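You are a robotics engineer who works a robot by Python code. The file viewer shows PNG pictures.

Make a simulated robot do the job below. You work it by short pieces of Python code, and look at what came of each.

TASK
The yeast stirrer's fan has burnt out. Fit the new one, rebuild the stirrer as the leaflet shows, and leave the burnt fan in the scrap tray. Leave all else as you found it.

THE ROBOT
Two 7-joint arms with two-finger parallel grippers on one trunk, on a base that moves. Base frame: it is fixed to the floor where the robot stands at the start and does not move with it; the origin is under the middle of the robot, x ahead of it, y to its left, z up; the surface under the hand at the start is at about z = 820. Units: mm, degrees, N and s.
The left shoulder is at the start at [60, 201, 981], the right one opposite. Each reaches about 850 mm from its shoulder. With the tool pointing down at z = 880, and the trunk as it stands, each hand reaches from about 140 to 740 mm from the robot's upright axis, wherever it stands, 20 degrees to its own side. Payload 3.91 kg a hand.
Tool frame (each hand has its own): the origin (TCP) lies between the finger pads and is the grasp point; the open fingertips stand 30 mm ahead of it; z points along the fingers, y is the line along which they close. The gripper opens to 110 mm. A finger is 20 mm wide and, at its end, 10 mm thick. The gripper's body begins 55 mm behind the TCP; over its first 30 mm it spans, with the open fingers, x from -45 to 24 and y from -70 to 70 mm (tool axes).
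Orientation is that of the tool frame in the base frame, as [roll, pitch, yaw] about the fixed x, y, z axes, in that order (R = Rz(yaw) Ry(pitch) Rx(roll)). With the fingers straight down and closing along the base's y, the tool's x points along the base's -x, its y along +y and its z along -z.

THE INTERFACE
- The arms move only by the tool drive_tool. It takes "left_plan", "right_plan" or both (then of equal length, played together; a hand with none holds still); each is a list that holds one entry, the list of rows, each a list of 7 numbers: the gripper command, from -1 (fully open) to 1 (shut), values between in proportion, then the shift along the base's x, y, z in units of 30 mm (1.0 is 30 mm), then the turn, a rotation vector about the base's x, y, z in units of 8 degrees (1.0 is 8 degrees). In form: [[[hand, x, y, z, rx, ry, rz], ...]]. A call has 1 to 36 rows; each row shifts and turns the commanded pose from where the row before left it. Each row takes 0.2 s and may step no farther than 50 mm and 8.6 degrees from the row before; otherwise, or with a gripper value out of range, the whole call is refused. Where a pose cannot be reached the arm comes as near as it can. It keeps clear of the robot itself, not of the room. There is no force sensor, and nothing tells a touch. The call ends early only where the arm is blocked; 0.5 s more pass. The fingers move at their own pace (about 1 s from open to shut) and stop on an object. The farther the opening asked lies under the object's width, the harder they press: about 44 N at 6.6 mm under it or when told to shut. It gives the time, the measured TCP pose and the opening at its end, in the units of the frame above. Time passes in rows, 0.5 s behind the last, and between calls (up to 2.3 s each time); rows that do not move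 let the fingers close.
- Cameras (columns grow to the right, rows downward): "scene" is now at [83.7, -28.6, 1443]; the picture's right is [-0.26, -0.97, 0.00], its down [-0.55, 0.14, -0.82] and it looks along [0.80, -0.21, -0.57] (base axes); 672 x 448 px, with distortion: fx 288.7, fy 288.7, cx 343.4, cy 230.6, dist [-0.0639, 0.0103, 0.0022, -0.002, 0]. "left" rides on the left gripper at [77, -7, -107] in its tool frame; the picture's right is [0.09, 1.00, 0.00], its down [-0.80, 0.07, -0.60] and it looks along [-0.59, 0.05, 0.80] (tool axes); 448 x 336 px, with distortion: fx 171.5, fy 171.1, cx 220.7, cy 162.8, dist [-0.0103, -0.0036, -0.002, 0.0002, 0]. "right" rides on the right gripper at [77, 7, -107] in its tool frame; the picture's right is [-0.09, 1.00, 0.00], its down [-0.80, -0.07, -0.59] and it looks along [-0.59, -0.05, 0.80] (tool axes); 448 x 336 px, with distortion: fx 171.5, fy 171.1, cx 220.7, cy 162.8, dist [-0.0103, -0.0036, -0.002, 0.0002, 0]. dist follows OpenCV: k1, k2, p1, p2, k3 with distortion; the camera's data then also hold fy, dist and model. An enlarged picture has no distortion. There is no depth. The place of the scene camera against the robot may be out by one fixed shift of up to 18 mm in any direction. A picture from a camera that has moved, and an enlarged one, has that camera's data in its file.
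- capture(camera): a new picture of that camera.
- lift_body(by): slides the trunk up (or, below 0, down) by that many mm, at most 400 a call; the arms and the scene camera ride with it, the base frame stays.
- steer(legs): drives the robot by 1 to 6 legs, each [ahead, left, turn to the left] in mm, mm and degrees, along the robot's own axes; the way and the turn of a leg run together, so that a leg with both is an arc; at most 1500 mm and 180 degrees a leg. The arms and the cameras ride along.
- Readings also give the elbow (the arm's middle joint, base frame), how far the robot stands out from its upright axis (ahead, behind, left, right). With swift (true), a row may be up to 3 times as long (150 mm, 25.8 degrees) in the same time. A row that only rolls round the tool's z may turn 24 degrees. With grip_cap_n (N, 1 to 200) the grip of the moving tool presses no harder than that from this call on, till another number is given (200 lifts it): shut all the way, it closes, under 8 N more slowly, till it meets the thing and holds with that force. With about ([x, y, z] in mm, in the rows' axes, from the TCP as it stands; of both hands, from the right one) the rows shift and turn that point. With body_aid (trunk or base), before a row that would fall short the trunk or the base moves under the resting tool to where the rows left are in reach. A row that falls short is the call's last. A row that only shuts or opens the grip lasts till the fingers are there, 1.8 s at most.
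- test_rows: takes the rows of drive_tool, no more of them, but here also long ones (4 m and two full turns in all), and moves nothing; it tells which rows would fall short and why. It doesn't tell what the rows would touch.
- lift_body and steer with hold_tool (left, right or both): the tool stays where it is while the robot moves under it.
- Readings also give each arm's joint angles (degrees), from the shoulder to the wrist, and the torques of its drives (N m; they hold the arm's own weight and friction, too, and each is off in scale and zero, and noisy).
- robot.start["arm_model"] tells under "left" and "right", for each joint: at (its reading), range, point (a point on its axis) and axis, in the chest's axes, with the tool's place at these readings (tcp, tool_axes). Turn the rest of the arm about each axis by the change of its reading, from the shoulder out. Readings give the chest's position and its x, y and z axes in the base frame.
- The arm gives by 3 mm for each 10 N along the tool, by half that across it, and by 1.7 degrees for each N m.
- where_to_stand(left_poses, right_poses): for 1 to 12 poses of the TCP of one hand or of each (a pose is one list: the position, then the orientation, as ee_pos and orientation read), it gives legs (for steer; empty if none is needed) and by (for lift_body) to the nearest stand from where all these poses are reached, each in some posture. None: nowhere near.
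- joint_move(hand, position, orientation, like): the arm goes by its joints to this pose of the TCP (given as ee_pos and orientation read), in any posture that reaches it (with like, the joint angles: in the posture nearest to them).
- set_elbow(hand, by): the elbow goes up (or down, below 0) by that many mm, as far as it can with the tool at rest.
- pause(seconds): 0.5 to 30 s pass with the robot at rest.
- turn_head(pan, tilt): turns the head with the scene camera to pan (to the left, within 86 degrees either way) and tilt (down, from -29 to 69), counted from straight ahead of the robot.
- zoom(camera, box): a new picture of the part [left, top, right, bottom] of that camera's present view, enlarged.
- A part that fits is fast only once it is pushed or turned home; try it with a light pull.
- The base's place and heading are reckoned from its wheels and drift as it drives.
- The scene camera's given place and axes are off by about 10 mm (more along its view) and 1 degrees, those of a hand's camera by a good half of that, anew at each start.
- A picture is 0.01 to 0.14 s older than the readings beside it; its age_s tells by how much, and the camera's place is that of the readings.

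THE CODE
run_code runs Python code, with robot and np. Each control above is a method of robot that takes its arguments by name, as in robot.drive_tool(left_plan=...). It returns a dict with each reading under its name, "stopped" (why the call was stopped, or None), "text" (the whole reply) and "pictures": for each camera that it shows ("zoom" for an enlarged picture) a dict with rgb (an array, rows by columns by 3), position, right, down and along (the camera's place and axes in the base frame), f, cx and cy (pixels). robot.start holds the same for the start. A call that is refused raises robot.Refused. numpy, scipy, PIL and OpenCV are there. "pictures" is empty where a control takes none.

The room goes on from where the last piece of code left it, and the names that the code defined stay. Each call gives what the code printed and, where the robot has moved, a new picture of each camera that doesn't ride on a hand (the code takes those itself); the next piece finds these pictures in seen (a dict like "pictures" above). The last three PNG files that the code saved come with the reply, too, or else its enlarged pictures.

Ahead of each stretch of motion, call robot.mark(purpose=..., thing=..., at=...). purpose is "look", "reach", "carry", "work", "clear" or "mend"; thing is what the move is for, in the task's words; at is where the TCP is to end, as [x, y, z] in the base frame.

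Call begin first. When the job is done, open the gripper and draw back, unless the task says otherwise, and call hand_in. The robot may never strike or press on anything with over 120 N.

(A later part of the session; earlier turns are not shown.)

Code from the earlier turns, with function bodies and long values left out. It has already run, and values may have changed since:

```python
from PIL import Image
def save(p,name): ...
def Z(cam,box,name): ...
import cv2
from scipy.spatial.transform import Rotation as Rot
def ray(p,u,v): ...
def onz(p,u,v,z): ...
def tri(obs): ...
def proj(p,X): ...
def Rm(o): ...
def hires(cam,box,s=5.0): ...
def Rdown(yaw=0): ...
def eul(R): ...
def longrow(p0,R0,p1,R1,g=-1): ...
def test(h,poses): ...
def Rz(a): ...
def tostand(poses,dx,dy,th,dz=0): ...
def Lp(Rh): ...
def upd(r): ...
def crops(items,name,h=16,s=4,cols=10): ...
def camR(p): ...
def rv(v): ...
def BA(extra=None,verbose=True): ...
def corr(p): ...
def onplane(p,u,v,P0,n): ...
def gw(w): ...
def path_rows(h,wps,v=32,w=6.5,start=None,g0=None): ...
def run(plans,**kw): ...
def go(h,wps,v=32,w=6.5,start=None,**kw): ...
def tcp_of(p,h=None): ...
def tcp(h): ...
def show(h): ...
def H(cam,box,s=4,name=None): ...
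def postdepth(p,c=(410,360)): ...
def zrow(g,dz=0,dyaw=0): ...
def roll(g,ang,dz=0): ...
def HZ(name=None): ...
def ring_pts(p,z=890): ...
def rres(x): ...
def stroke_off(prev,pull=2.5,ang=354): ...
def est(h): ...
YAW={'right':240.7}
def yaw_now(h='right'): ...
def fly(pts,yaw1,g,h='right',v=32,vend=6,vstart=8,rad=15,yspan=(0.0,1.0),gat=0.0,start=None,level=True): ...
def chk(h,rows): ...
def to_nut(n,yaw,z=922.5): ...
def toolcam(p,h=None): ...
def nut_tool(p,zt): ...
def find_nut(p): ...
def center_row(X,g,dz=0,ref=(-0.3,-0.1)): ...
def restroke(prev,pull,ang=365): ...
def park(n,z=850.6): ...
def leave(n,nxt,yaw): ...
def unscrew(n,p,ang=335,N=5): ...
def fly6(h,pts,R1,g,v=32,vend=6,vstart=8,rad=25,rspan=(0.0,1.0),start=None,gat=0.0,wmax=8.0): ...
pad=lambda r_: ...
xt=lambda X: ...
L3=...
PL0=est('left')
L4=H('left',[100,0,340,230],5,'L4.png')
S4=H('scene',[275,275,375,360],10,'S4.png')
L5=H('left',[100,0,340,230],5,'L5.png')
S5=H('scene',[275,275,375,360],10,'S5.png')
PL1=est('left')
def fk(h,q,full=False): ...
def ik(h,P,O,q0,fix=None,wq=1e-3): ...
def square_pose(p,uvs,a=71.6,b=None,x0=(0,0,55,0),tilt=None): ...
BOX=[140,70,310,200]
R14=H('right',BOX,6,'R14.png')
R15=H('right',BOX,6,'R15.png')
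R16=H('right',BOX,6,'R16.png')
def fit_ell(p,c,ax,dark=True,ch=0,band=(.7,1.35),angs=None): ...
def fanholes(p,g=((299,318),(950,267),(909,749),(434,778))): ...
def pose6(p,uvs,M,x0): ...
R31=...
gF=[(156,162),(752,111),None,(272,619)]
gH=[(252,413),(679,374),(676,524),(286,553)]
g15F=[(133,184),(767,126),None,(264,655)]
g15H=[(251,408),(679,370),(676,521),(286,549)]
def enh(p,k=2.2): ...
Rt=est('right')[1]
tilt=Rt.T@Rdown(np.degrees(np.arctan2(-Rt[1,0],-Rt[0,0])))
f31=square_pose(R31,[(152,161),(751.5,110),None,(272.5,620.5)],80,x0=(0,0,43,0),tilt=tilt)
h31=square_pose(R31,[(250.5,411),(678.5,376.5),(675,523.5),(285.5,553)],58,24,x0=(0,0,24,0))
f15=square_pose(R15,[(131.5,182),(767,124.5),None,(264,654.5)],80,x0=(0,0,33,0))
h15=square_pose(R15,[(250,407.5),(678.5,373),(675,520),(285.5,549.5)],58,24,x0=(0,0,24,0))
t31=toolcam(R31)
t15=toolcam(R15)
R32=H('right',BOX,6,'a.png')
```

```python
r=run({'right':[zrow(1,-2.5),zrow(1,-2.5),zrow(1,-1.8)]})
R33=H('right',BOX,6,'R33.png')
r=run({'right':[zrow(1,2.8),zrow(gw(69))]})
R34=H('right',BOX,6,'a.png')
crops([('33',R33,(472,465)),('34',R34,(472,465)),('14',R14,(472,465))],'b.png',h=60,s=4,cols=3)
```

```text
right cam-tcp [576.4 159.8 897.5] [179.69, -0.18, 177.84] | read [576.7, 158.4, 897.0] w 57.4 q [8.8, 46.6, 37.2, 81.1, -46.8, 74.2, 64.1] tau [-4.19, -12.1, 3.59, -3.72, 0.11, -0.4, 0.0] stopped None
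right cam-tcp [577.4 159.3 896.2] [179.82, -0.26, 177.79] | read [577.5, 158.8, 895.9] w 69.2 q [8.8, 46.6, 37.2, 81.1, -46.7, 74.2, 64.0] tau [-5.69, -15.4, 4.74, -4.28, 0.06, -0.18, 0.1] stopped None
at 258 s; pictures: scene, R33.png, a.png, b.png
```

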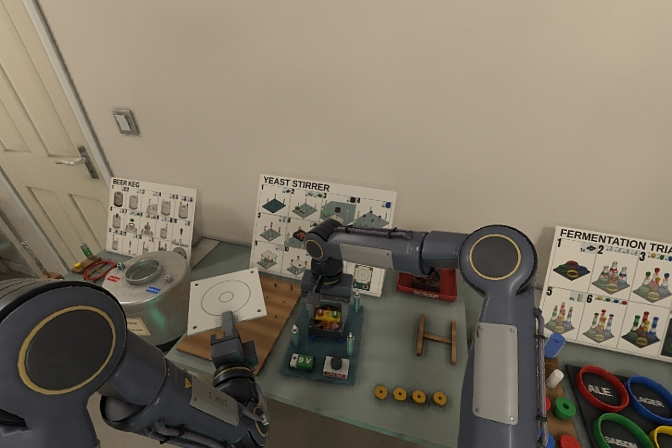

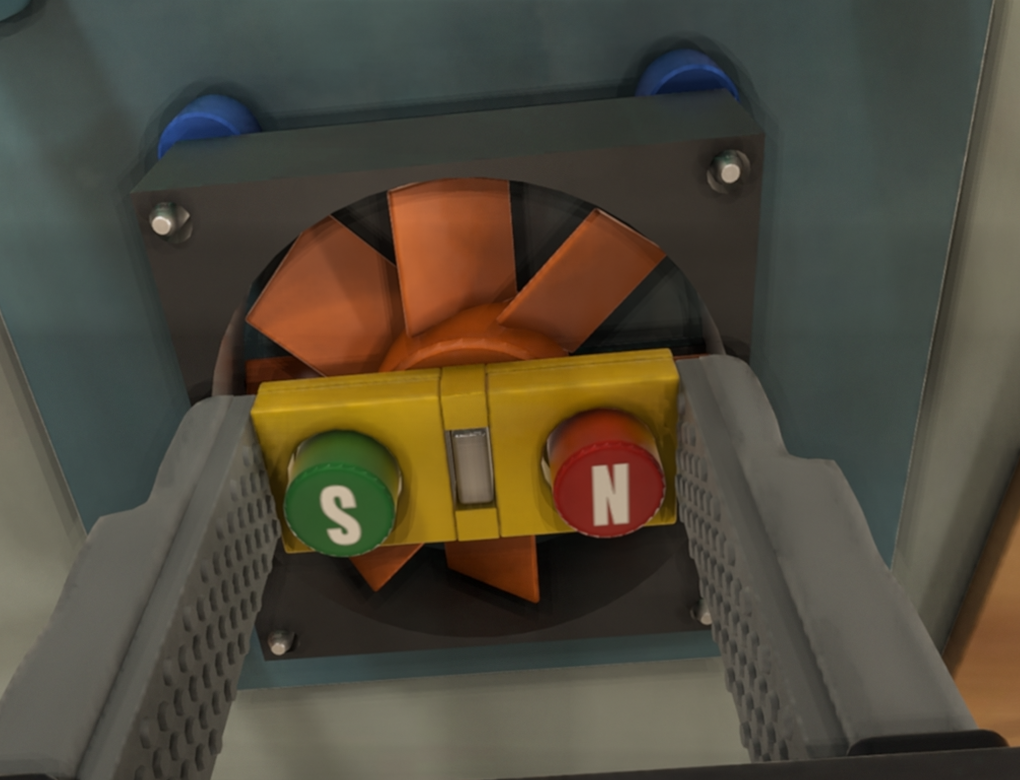

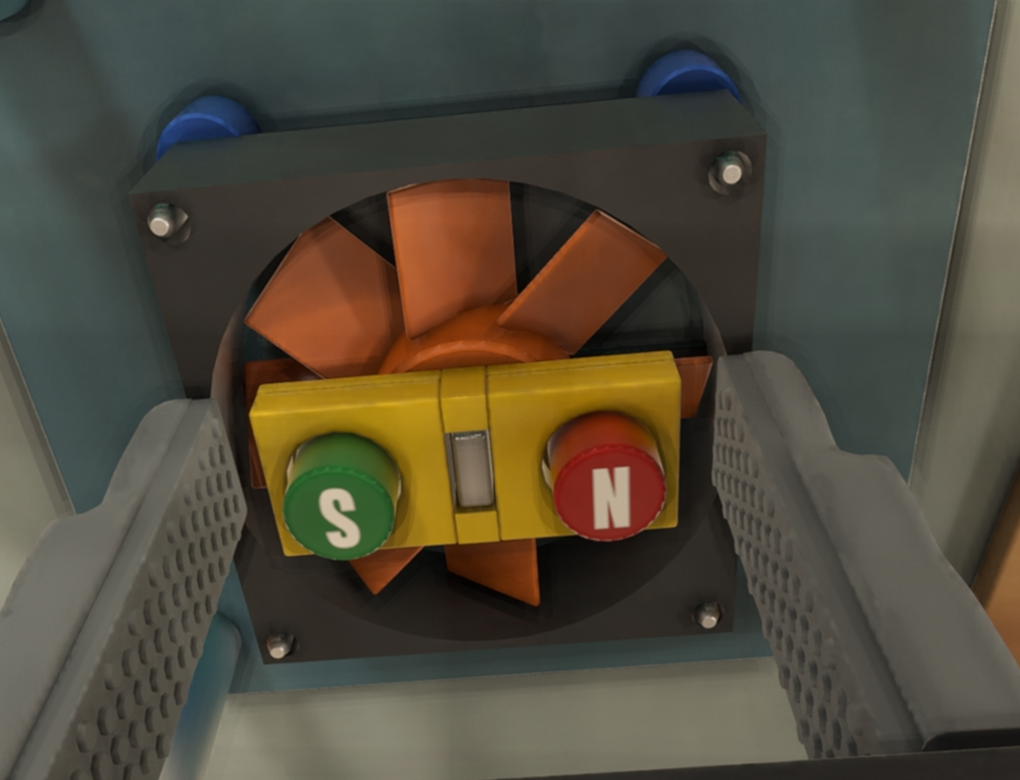

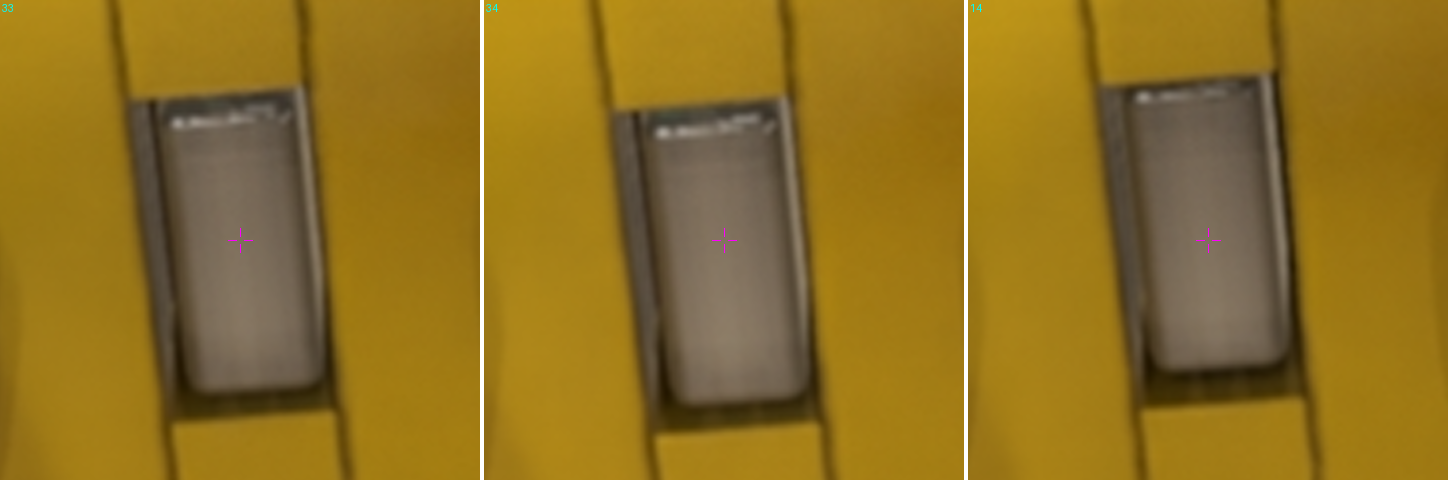

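```python
p0=est('right')[0];YAW['right']=-2.
rr=fly([[p0[0],p0[1],965],[470,-20,965],[424.6,-98.3,930]],90,gw(42),gat=45,rad=20,yspan=(60,1.0))
tl,Rl=est('left');Rpl=Rot.from_matrix([PL0[1],PL1[1]]).mean().as_matrix();T=np.array([494.5,161.3,912.0])
rl=[zrow(1)]*7+fly6('left',[[T[0],T[1],950],T],Rpl,1,v=24,rad=15,vend=4,rspan=(0,-40))
n=max(len(rr),len(rl));pad=lambda r_:r_+[[r_[-1][0],0,0,0,0,0,0]]*(n-len(r_))
t=robot.test_rows(left_plan=[pad(rl)],right_plan=[pad(rr)])['text'];print(len(rr),len(rl),t)
PR=p0+np.cumsum(np.array(pad(rr))[:,1:4]*30,0);PLp=tl+np.cumsum(np.array(pad(rl))[:,1:4]*30,0);print((PLp[:,1]-PR[:,1]).round())
if 'every row' in t:
    robot.mark(purpose='carry',thing='top plate',at=[494.5,161.3,889.5])
    r=run({'left':rl,'right':rr})
    L7=H('left',[100,0,340,230],5,'L7.png')
    S17=H('scene',[275,275,375,360],10,'S17.png')
    Image.fromarray(np.hstack([L5['rgb'][:800,300:1000],L7['rgb'][:800,300:1000]])).save('a.png')
    Image.fromarray(np.hstack([S5['rgb'],S17['rgb']])).save('b.png')
```

```text
17 19 every row is in reach
[181. 181. 181. 195. 217. 239. 261. 273. 278. 278. 278. 278. 275. 270. 261. 255. 260. 260. 260.]
left cam-tcp [493.5 161.4 910.4] [90.41, 0.16, 88.16] | read [493.7, 160.7, 910.3] w 4.8 q [-40.7, 58.5, -1.6, 124.7, -162.7, 84.5, 74.0] tau [-3.51, -13.72, 0.97, -2.35, -0.25, 1.39, -0.02] stopped None
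right cam-tcp [421.9 -98.5 930. ] [179.9, -0.15, -90.13] | read [421.9, -99.0, 929.1] w 42.6 q [63.3, -8.7, 48.6, 125.4, -15.8, 56.2, -74.4] tau [-1.95, -6.2, 1.28, -5.8, 0.11, -0.04, 0.01] stopped None
at 262 s; pictures: scene, S17.png, a.png, b.png
```

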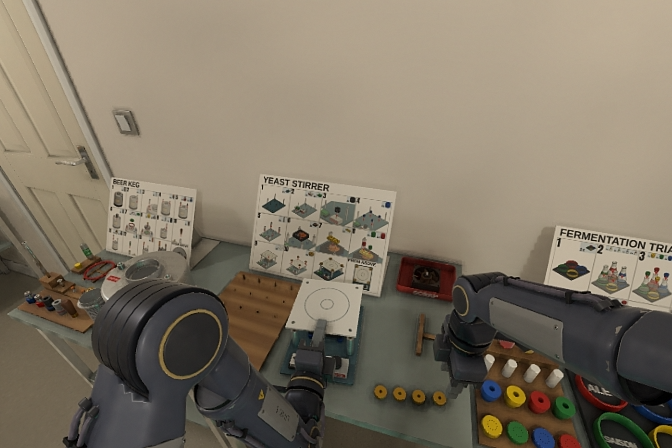

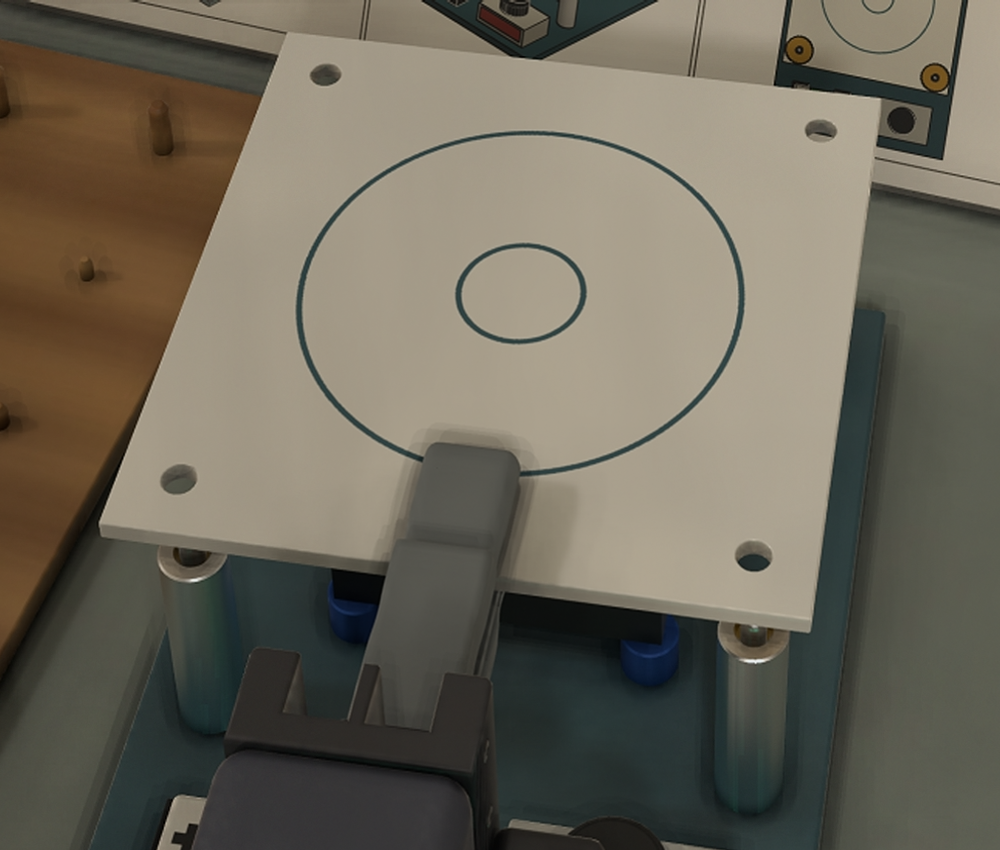

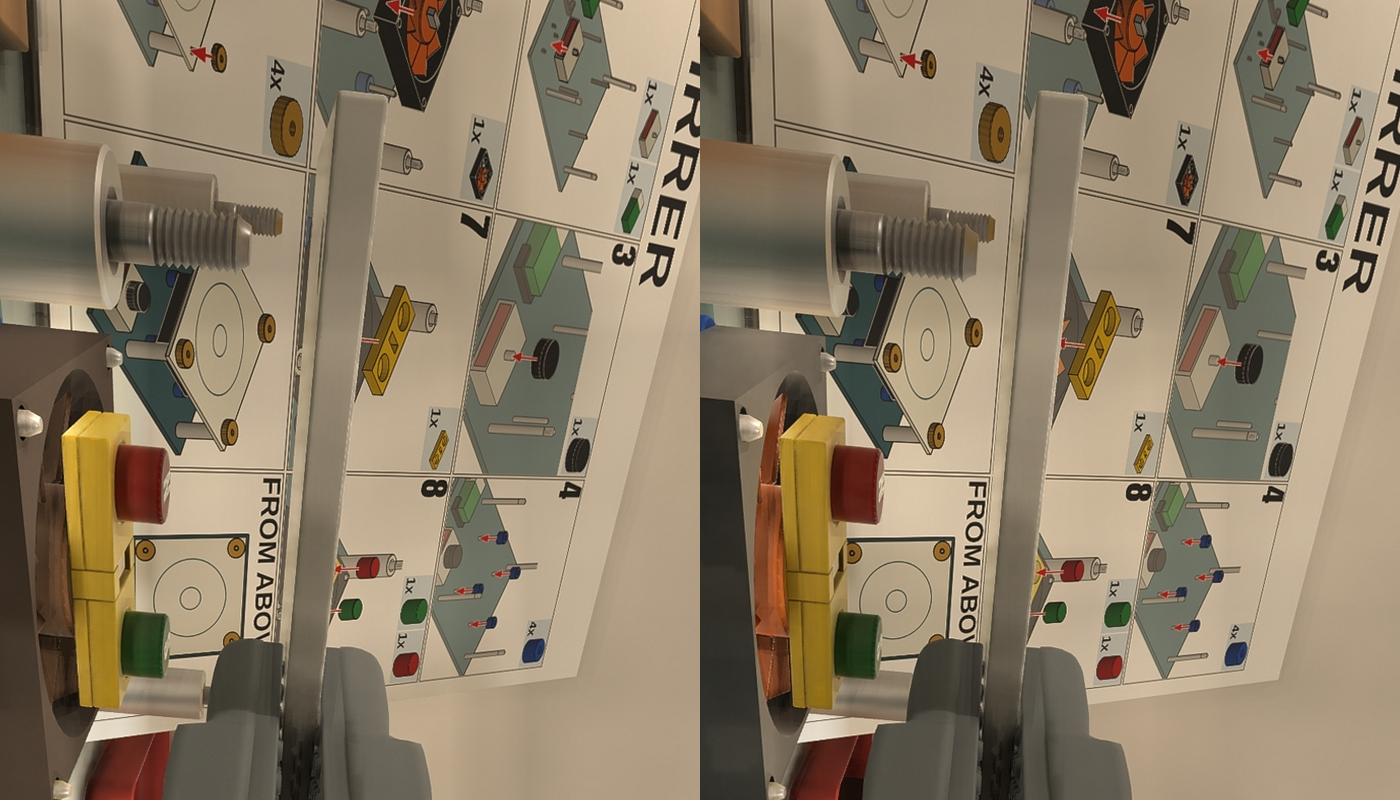

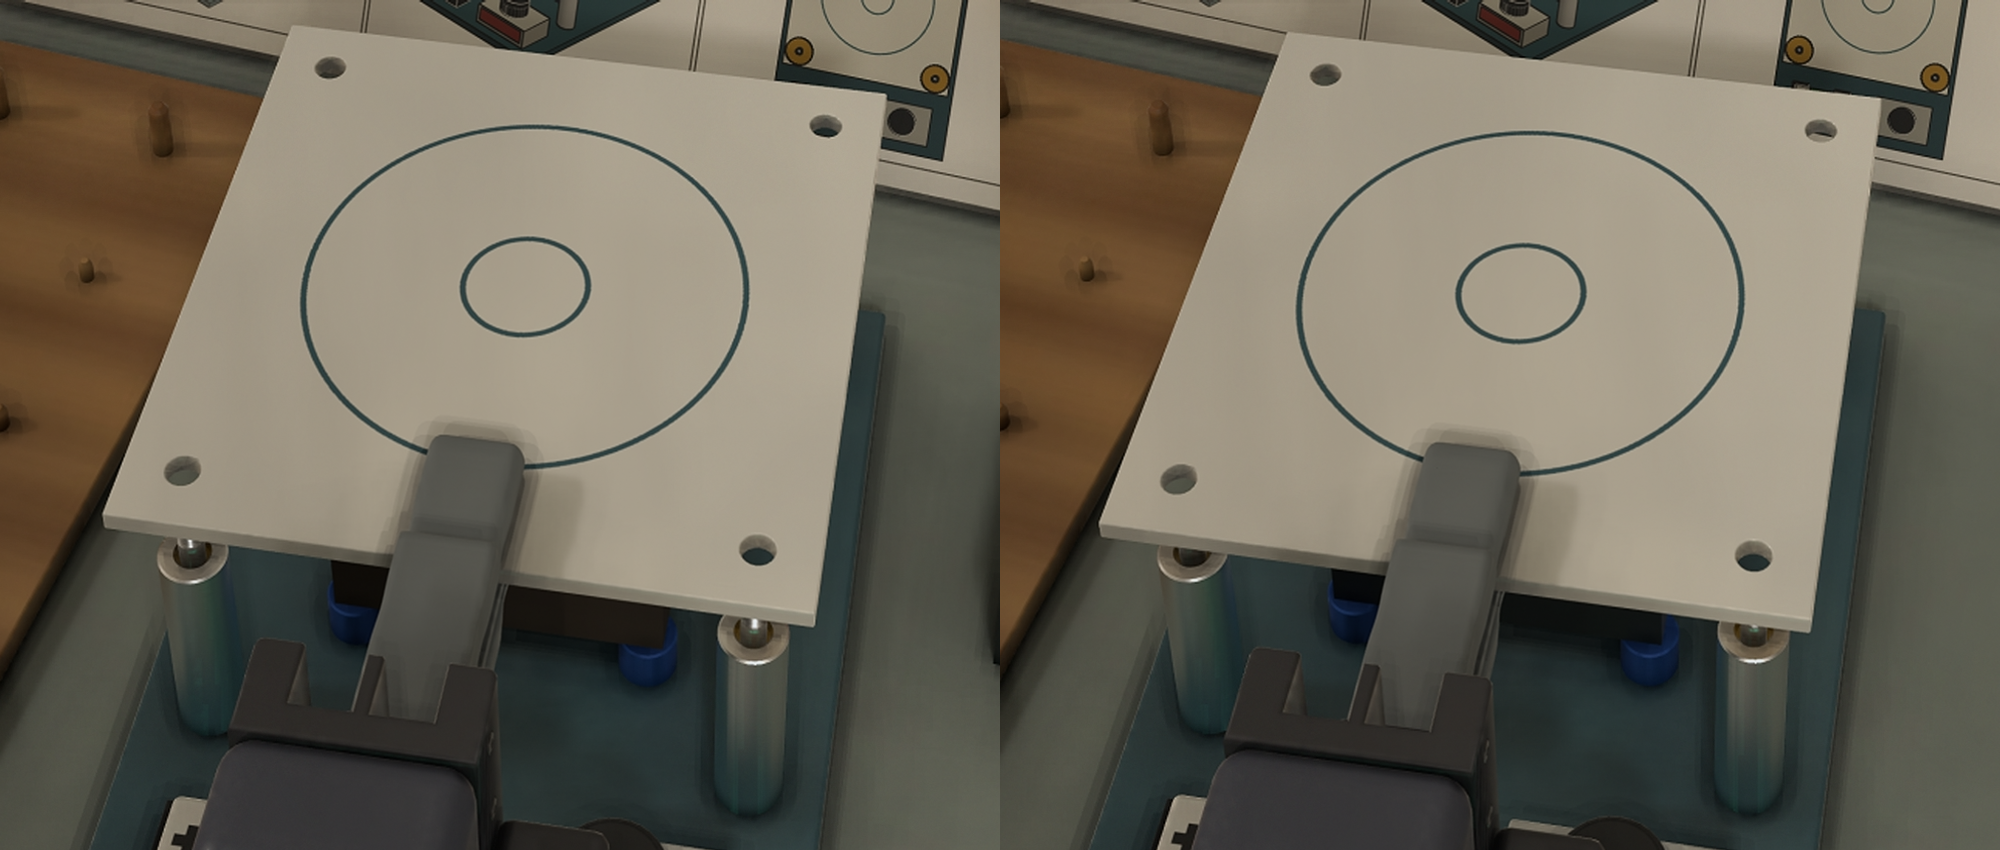

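```python
cS=corr(S4)
def shift(a,b,box):
    A=cv2.cvtColor(a['rgb'][box[1]:box[3],box[0]:box[2]],cv2.COLOR_RGB2GRAY).astype(np.float32);B=cv2.cvtColor(b['rgb'][box[1]:box[3],box[0]:box[2]],cv2.COLOR_RGB2GRAY).astype(np.float32)
    W=np.eye(2,3,dtype=np.float32);cv2.findTransformECC(A,B,W,cv2.MOTION_TRANSLATION);return W[:,2]
sh=shift(S4,S17,(40,70,220,300)).astype(float);print(sh,shift(S4,S17,(895,20,990,170)),shift(S4,S17,(700,720,800,830)))
hn=[fit_ell(S17,c,ax) for c,ax in (((178.5,479),(18,15)),((753.5,555.5),(18,15.5)),((821,131),(16,11.5)),((325.5,74.5),(15.5,11)))]
h5=[fit_ell(S5,c,ax) for c,ax in (((182,470),(18,15)),((757.5,549.5),(18,15.5)),((826,126),(16,11.5)),((330,68),(15.5,11)))]
posts=[(184,508),(755,586),(824,160.5),(332,100.5)];h4=[(190,536),(754,616),(821,188),(334,129)]
crops([('post',S4,u) for u in posts]+[('hole4',S4,u) for u in h4]+[('now',S17,u) for u in hn],'a.png',h=26,s=5,cols=4)
Pn=np.array([onz(cS,*(u-sh),912.8) for u in hn]);P5=np.array([onz(cS,*u,915.8) for u in h5]);Pp=np.array([onz(cS,*u,901.3) for u in posts]);P4=np.array([onz(cS,*u,892.3) for u in h4])
print(Pp);print('now-post',(Pn-Pp)[:,:2].ravel());print('S5-post',(P5-Pp)[:,:2].ravel());print('S4-post',(P4-Pp)[:,:2].ravel())
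```

```text
[  7.1 -22.7] [ 0.2 -1.2] [ 0.3 -1.8]
[[516.4 225.5 901.3]
 [511.7  97.  901.3]
 [638.7  91.4 901.3]
 [644.1 219.7 901.3]]
now-post [ -7.1  -0.1  -6.6   1.6  -8.8   2.5 -10.4   0.6]
S5-post [-1.  -1.2 -1.3 -0.3 -2.   0.  -2.5 -0.9]
S4-post [-0.6 -0.7 -1.2 -0.1 -1.   0.4 -1.3 -0.3]
at 262 s; pictures: a.png
```

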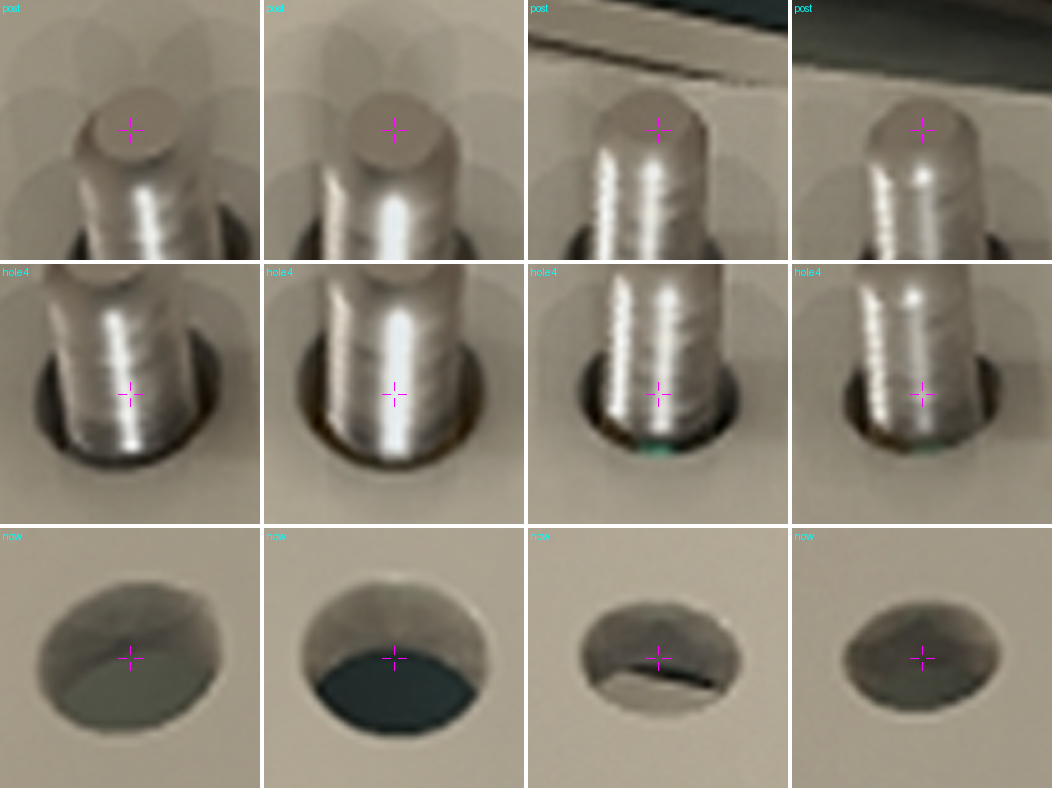

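```python
sh=np.array([0.25,-1.5]);posts=[(185,507),(754.5,586),(823,159.5),(332,100.5)];h4=[(189.7,535.5),(753.5,615.5),(821.3,188.5),(334,129.3)]
def plate_off(S,hs,dzf,dzb,sh):
    P=np.array([onz(cS,*(np.array(u)-sh),892.3+dz) for u,dz in zip(hs,(dzf,dzf,dzb,dzb))]);P4=np.array([onz(cS,*u,892.3) for u in h4])
    print(np.round((P-P4)[:,:2].ravel(),2).tolist())
tl=toolcam(L4)
for nm,L,a,b in (('L4',L4,(751,265),None),('L5',L5,(551,243),(583,221)),('L7',L7,(577,253),(595,226))):
    print(nm,'FL tip',np.round(onplane(tl,*a,[0,0,19.5],np.array([0,0,1.])),2).tolist(), None if b is None else np.round(onplane(tl,*b,[0,0,147.5],np.array([0,0,1.])),2).tolist())
plate_off(S5,h5,23.5,23.0,np.zeros(2));plate_off(S17,hn,20.4,19.7,sh)
crops([('L4',L4,(751,265)),('L5',L5,(551,243)),('L7',L7,(577,253))],'a.png',h=60,s=3,cols=3)
```

```text
L4 FL tip [63.89, 12.89, 19.5] None
L5 FL tip [63.92, -10.67, 19.5] [63.03, -9.9, 147.5]
L7 FL tip [63.22, -7.59, 19.5] [62.31, -6.98, 147.5]
[-0.55, -0.58, -0.27, -0.36, -0.37, -0.22, -0.6, -0.49]
[-0.93, 0.52, -0.0, 0.59, 0.53, 1.11, -0.63, 1.0]
at 262 s; pictures: a.png
```

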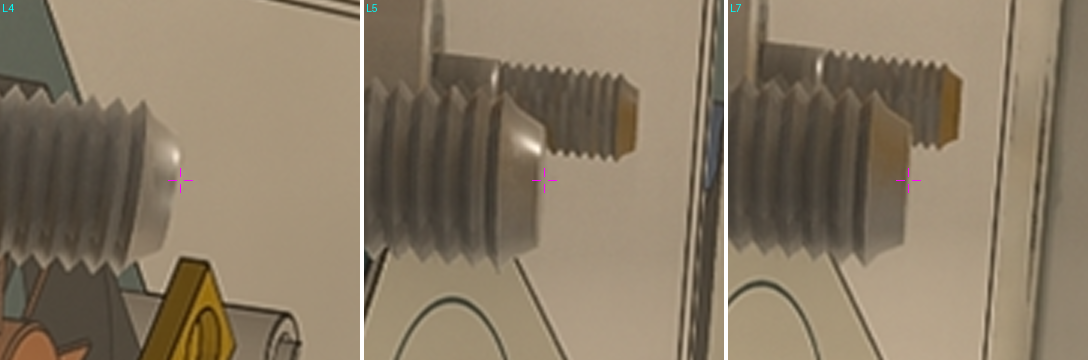

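```python
robot.mark(purpose='work',thing='top plate',at=[494.3,160.8,889.5])
r=run({'left':[[1,0.25/30,-0.55/30,-1.5/30,0,-0.25/8,-0.2/8],zrow(1,-3),zrow(1,-3),zrow(1,-2.5),zrow(1,-2.5)]})
L8=H('left',[100,0,340,230],5,'L8.png')
S18=H('scene',[275,275,375,360],10,'b.png')
Image.fromarray(L8['rgb'][:800,300:1000]).save('a.png')
```

```text
left cam-tcp [492.7 162.2 897.8] [90.29, 0.18, 88.19] | read [494.8, 161.9, 898.2] w 4.8 q [-40.4, 60.9, -1.8, 124.1, -163.1, 86.2, 74.7] tau [-3.85, -13.49, 0.86, -2.59, -0.37, 1.5, 0.0] stopped None
at 264 s; pictures: scene, L8.png, b.png, a.png
```

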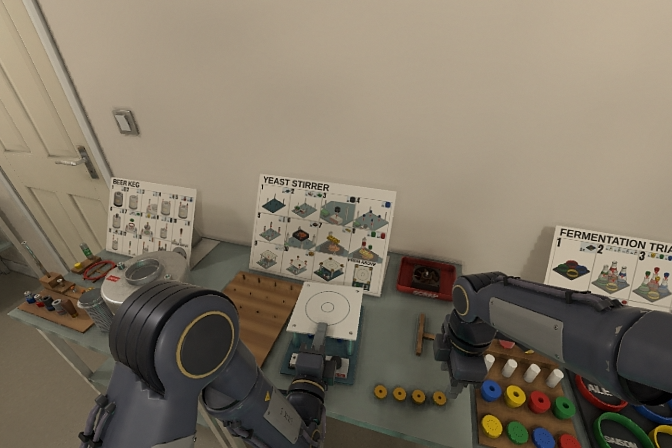

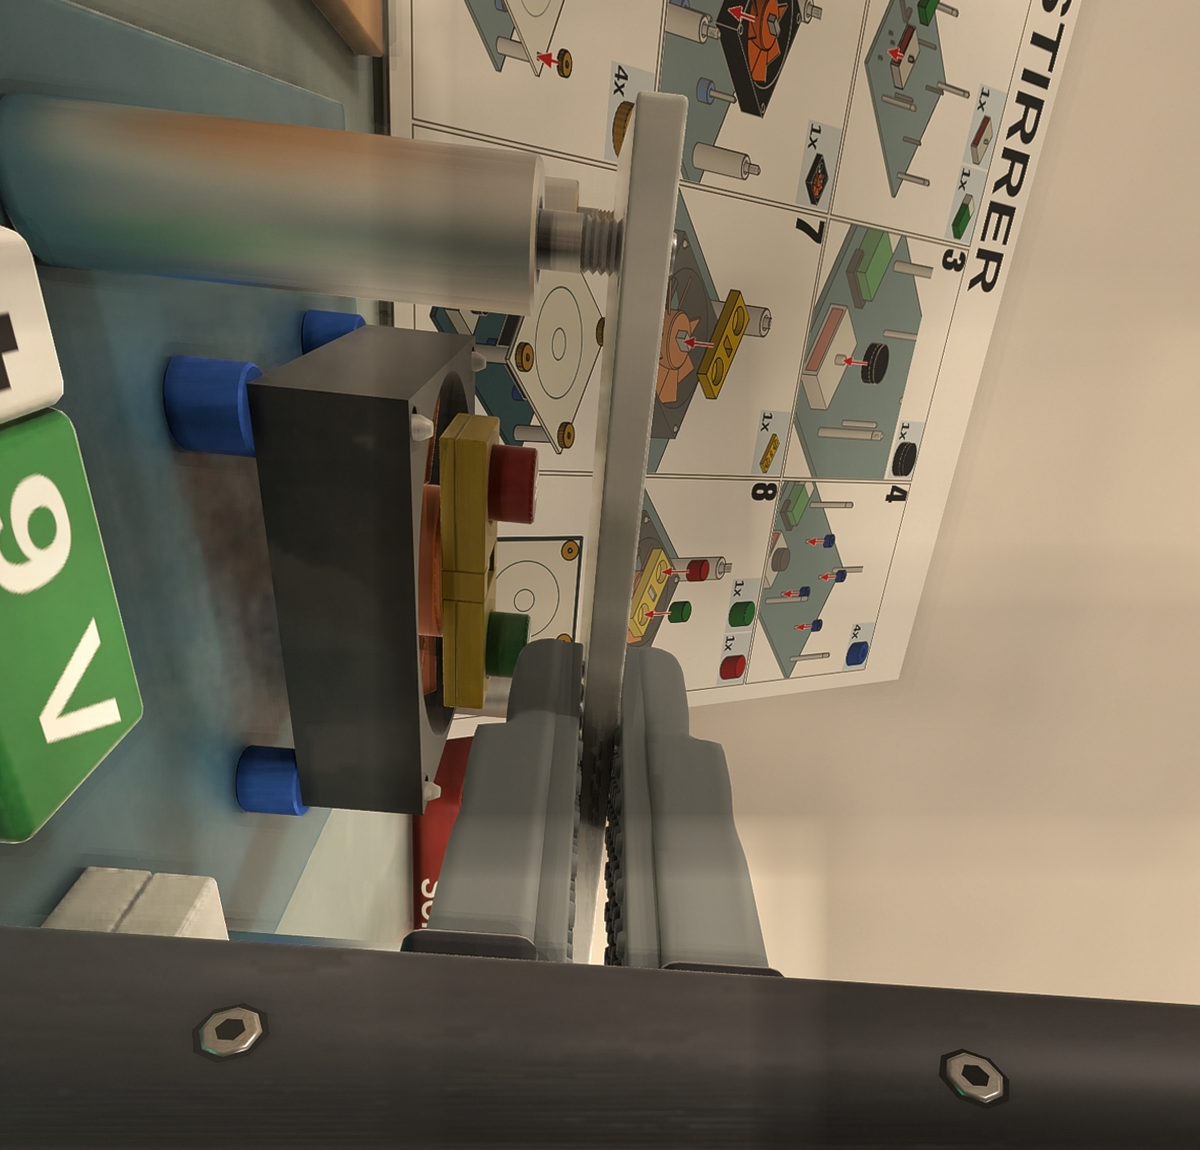

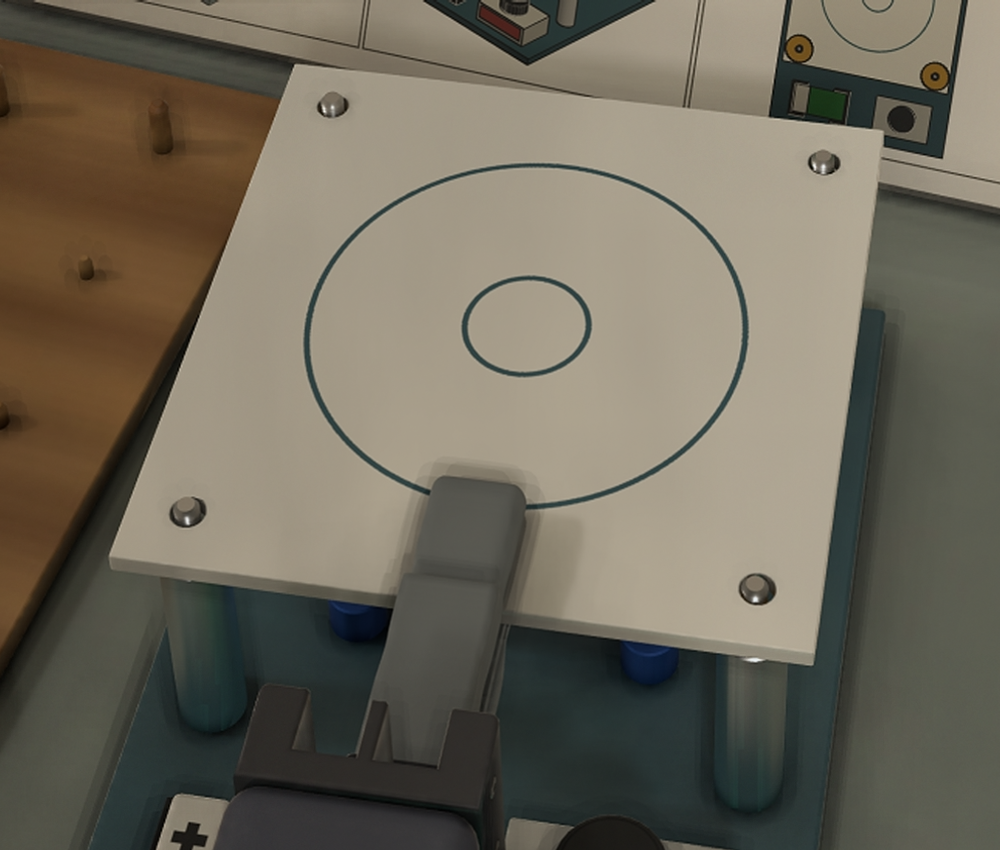

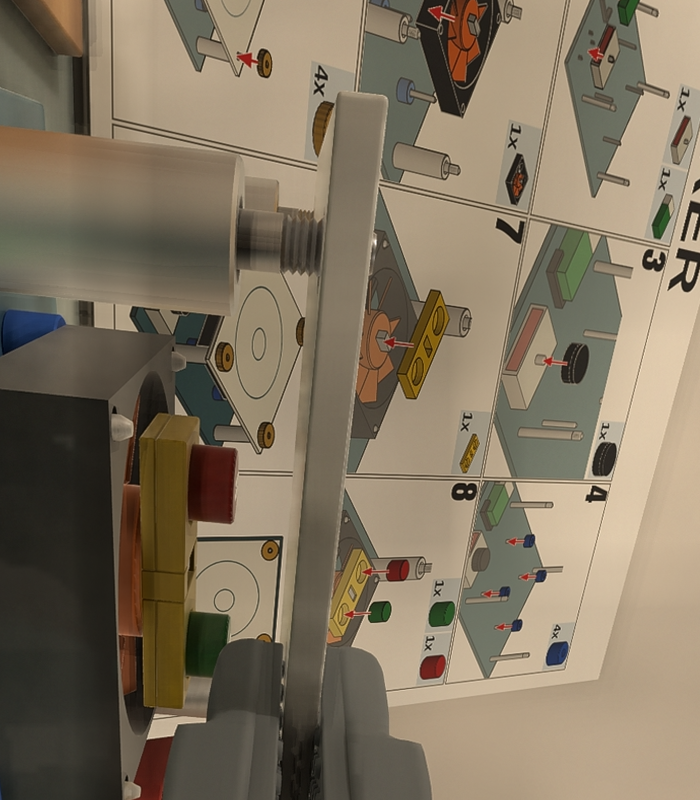

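```python
r=run({'left':[zrow(1,-3),zrow(1,-3),zrow(1,-2),zrow(1,-1.5),zrow(gw(24))]})
L9=H('left',[100,0,340,230],5,'L9.png')
Image.fromarray(np.hstack([L3['rgb'][:800,100:900],L9['rgb'][100:900,100:900]])).save('a.png')
tl,Rl=est('left');back=tl+Rl@[0,0,-45]
rl=fly6('left',[back,[back[0]-8,back[1]+10,945],[385,380,990]],Rz(38)@Rl,gw(60),v=30,rad=15,rspan=(75,1.0),gat=90)
chk('left',rl)
```

```text
left cam-tcp [493.8 161.7 889.2] [89.99, 0.03, 88.25] | read [493.6, 161.6, 889.8] w 23.6 q [-40.1, 62.8, -2.1, 123.5, -163.6, 87.6, 75.2] tau [-3.92, -13.46, 1.26, -1.5, -0.13, 0.98, -0.04] stopped None
14 rows: every row is in reach
at 265 s; pictures: scene, L9.png, a.png
```

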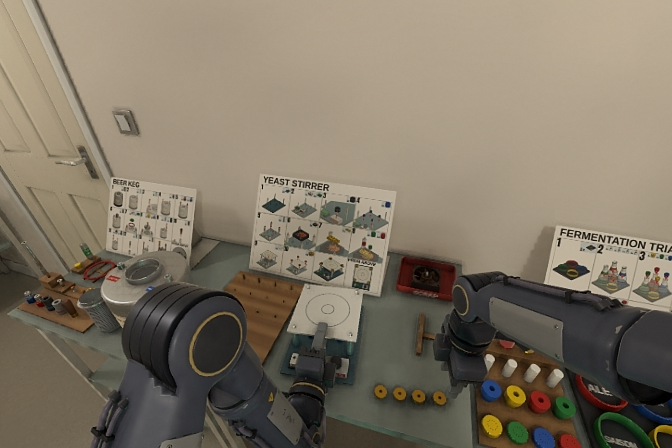

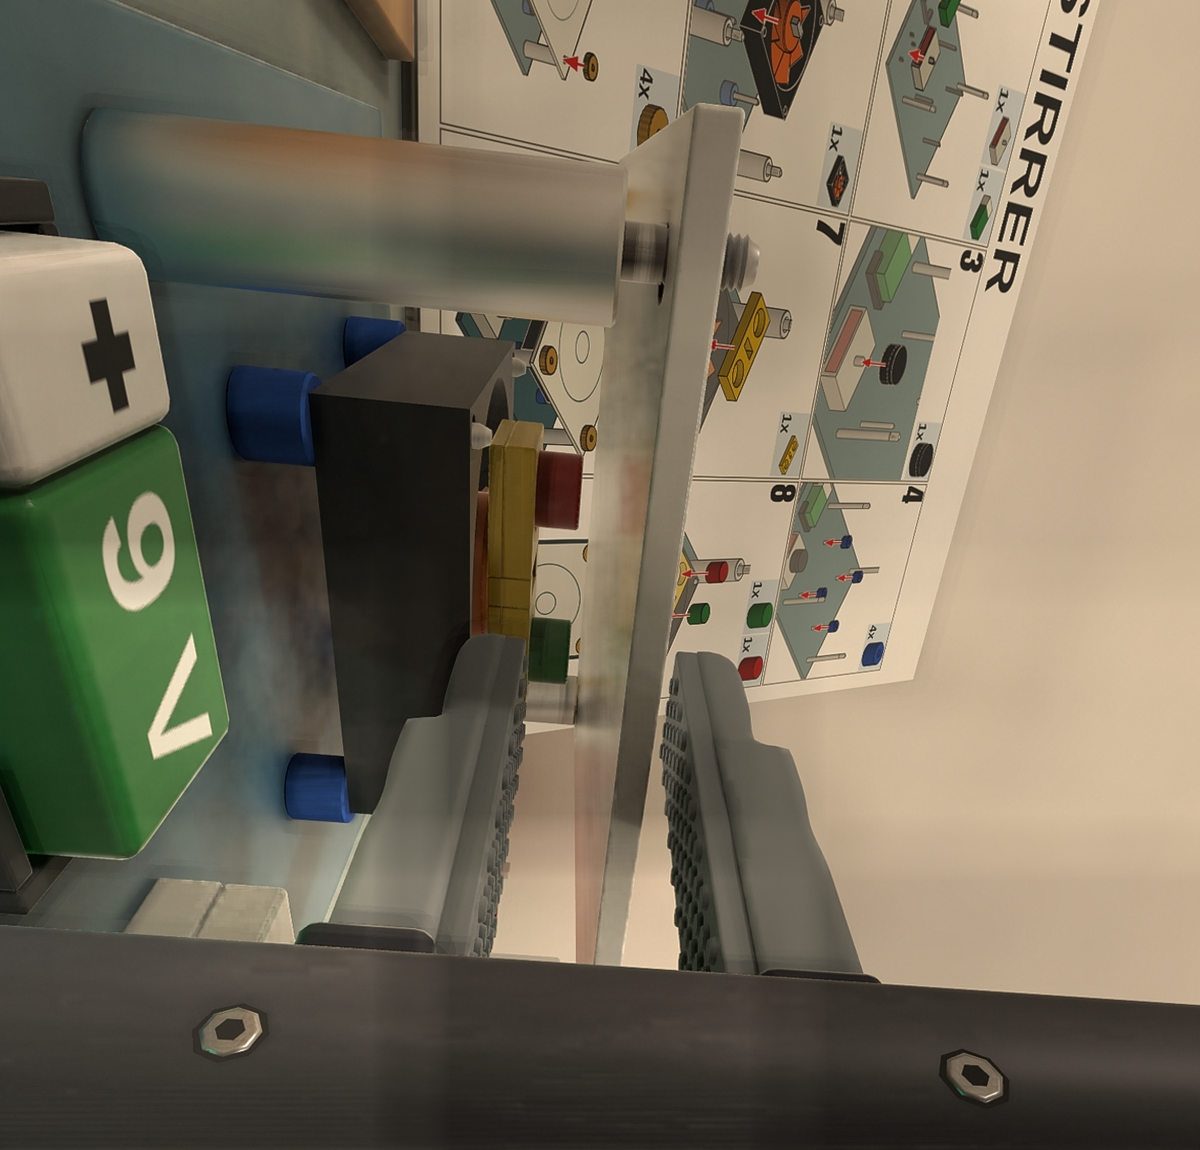

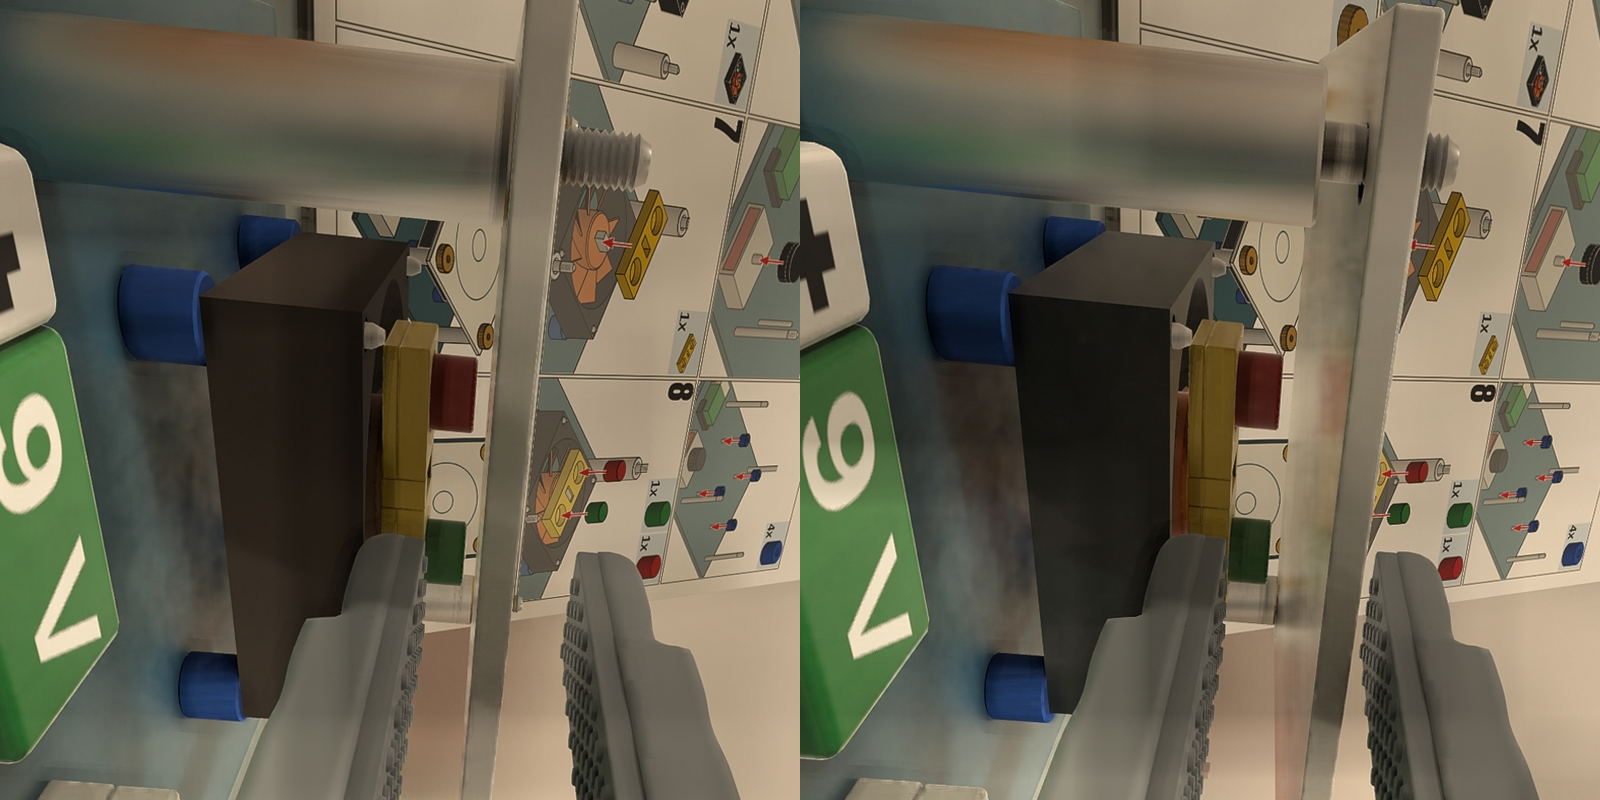

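```python
L10=H('left',[100,0,340,230],5,'a.png')
S19=H('scene',[275,275,375,360],10,'b.png')
R35=H('right',[0,100,250,230],5,'c.png')
```

```text
at 265 s; pictures: a.png, b.png, c.png
```

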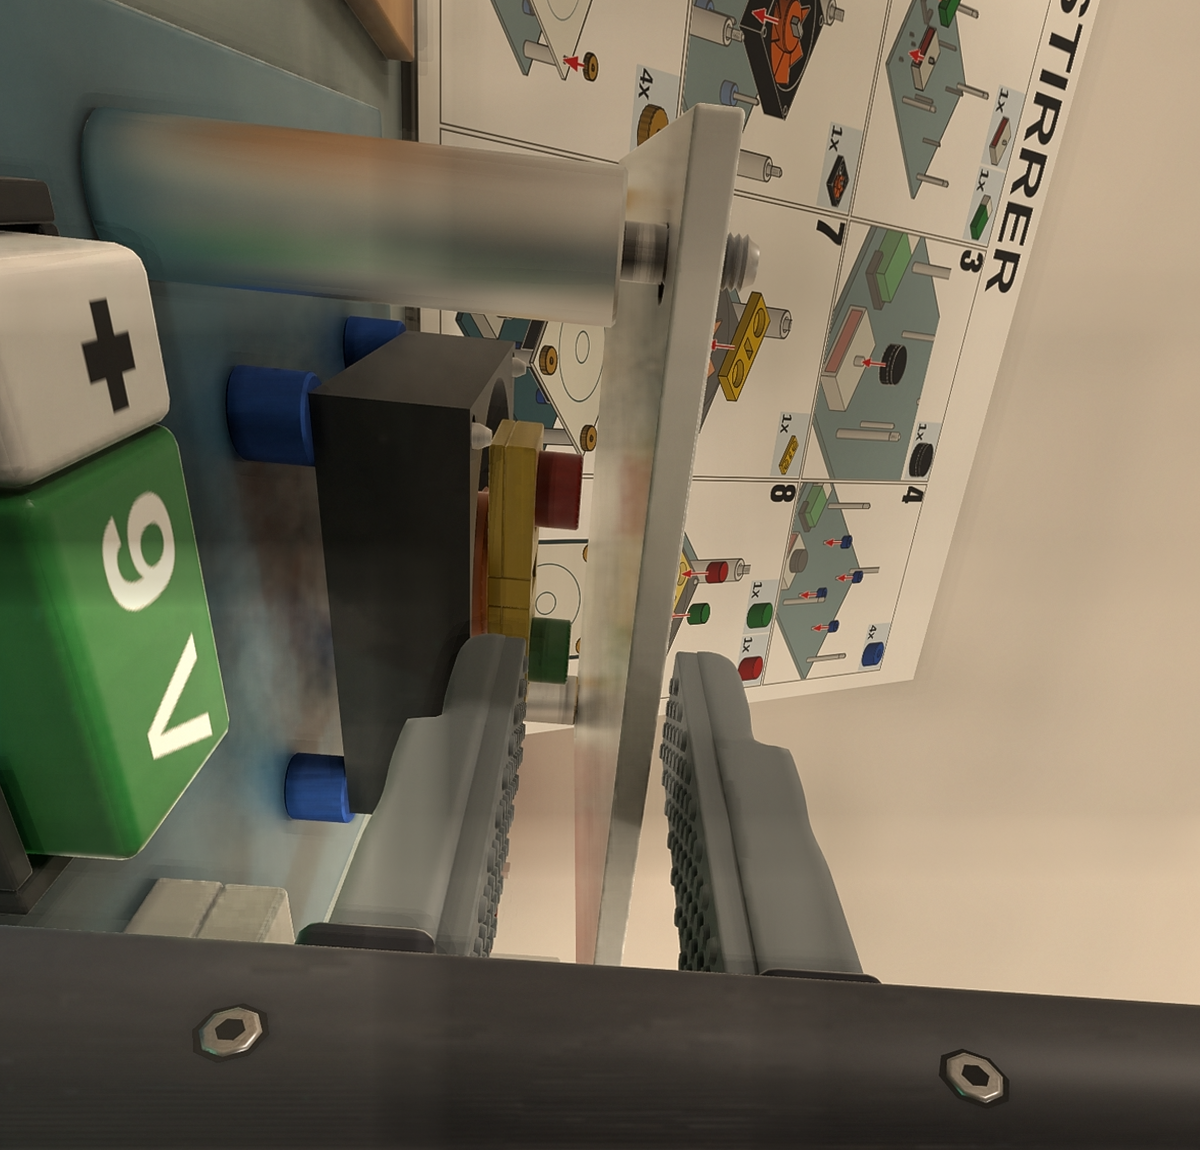

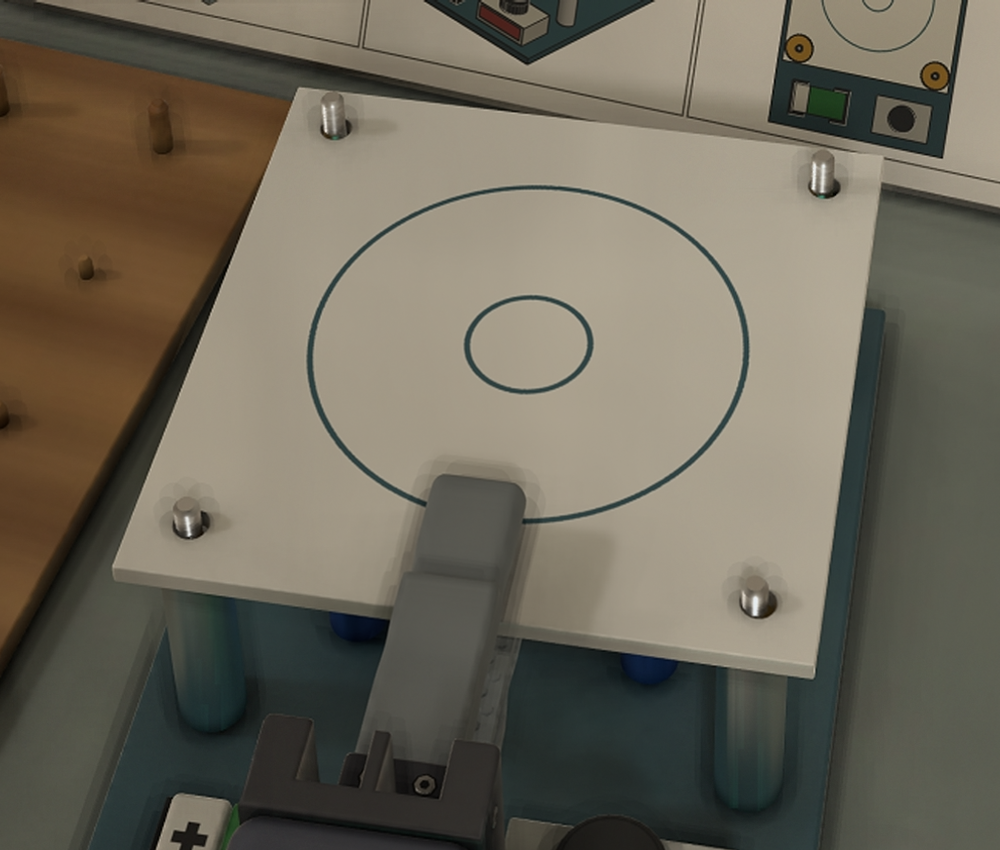

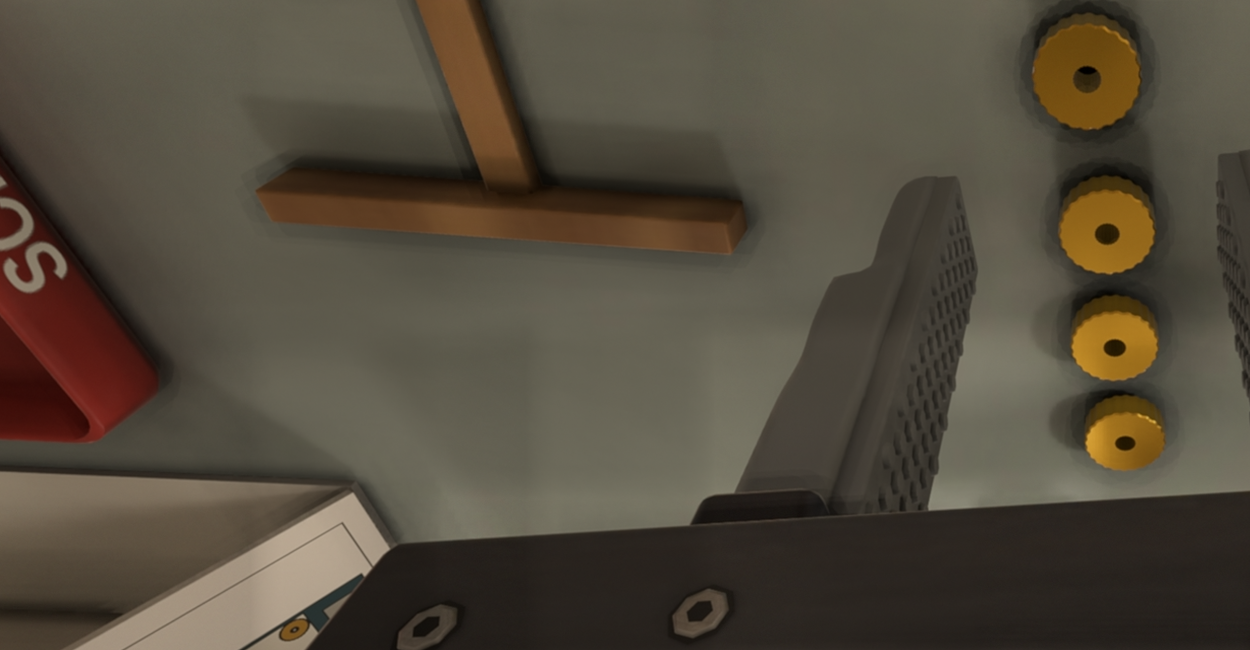

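```python
robot.mark(purpose='mend',thing='top plate',at=[494.3,161.5,889.5])
r=run({'left':[zrow(gw(24),4.5),zrow(1),[1,0,0.6/30,2.0/30,0,0,0]]})
L11=H('left',[100,0,340,230],5,'L11.png')
S20=H('scene',[275,275,375,360],10,'b.png')
Image.fromarray(L11['rgb'][:800,300:1000]).save('a.png')
```

```text
left cam-tcp [493.5 162.9 895.9] [90.5, 0.06, 88.2] | read [494.2, 163.3, 895.6] w 4.5 q [-40.2, 61.2, -2.0, 124.0, -163.3, 86.3, 74.7] tau [-4.18, -13.87, 1.26, -2.1, -0.26, 1.43, -0.06] stopped None
at 267 s; pictures: scene, L11.png, b.png, a.png
```

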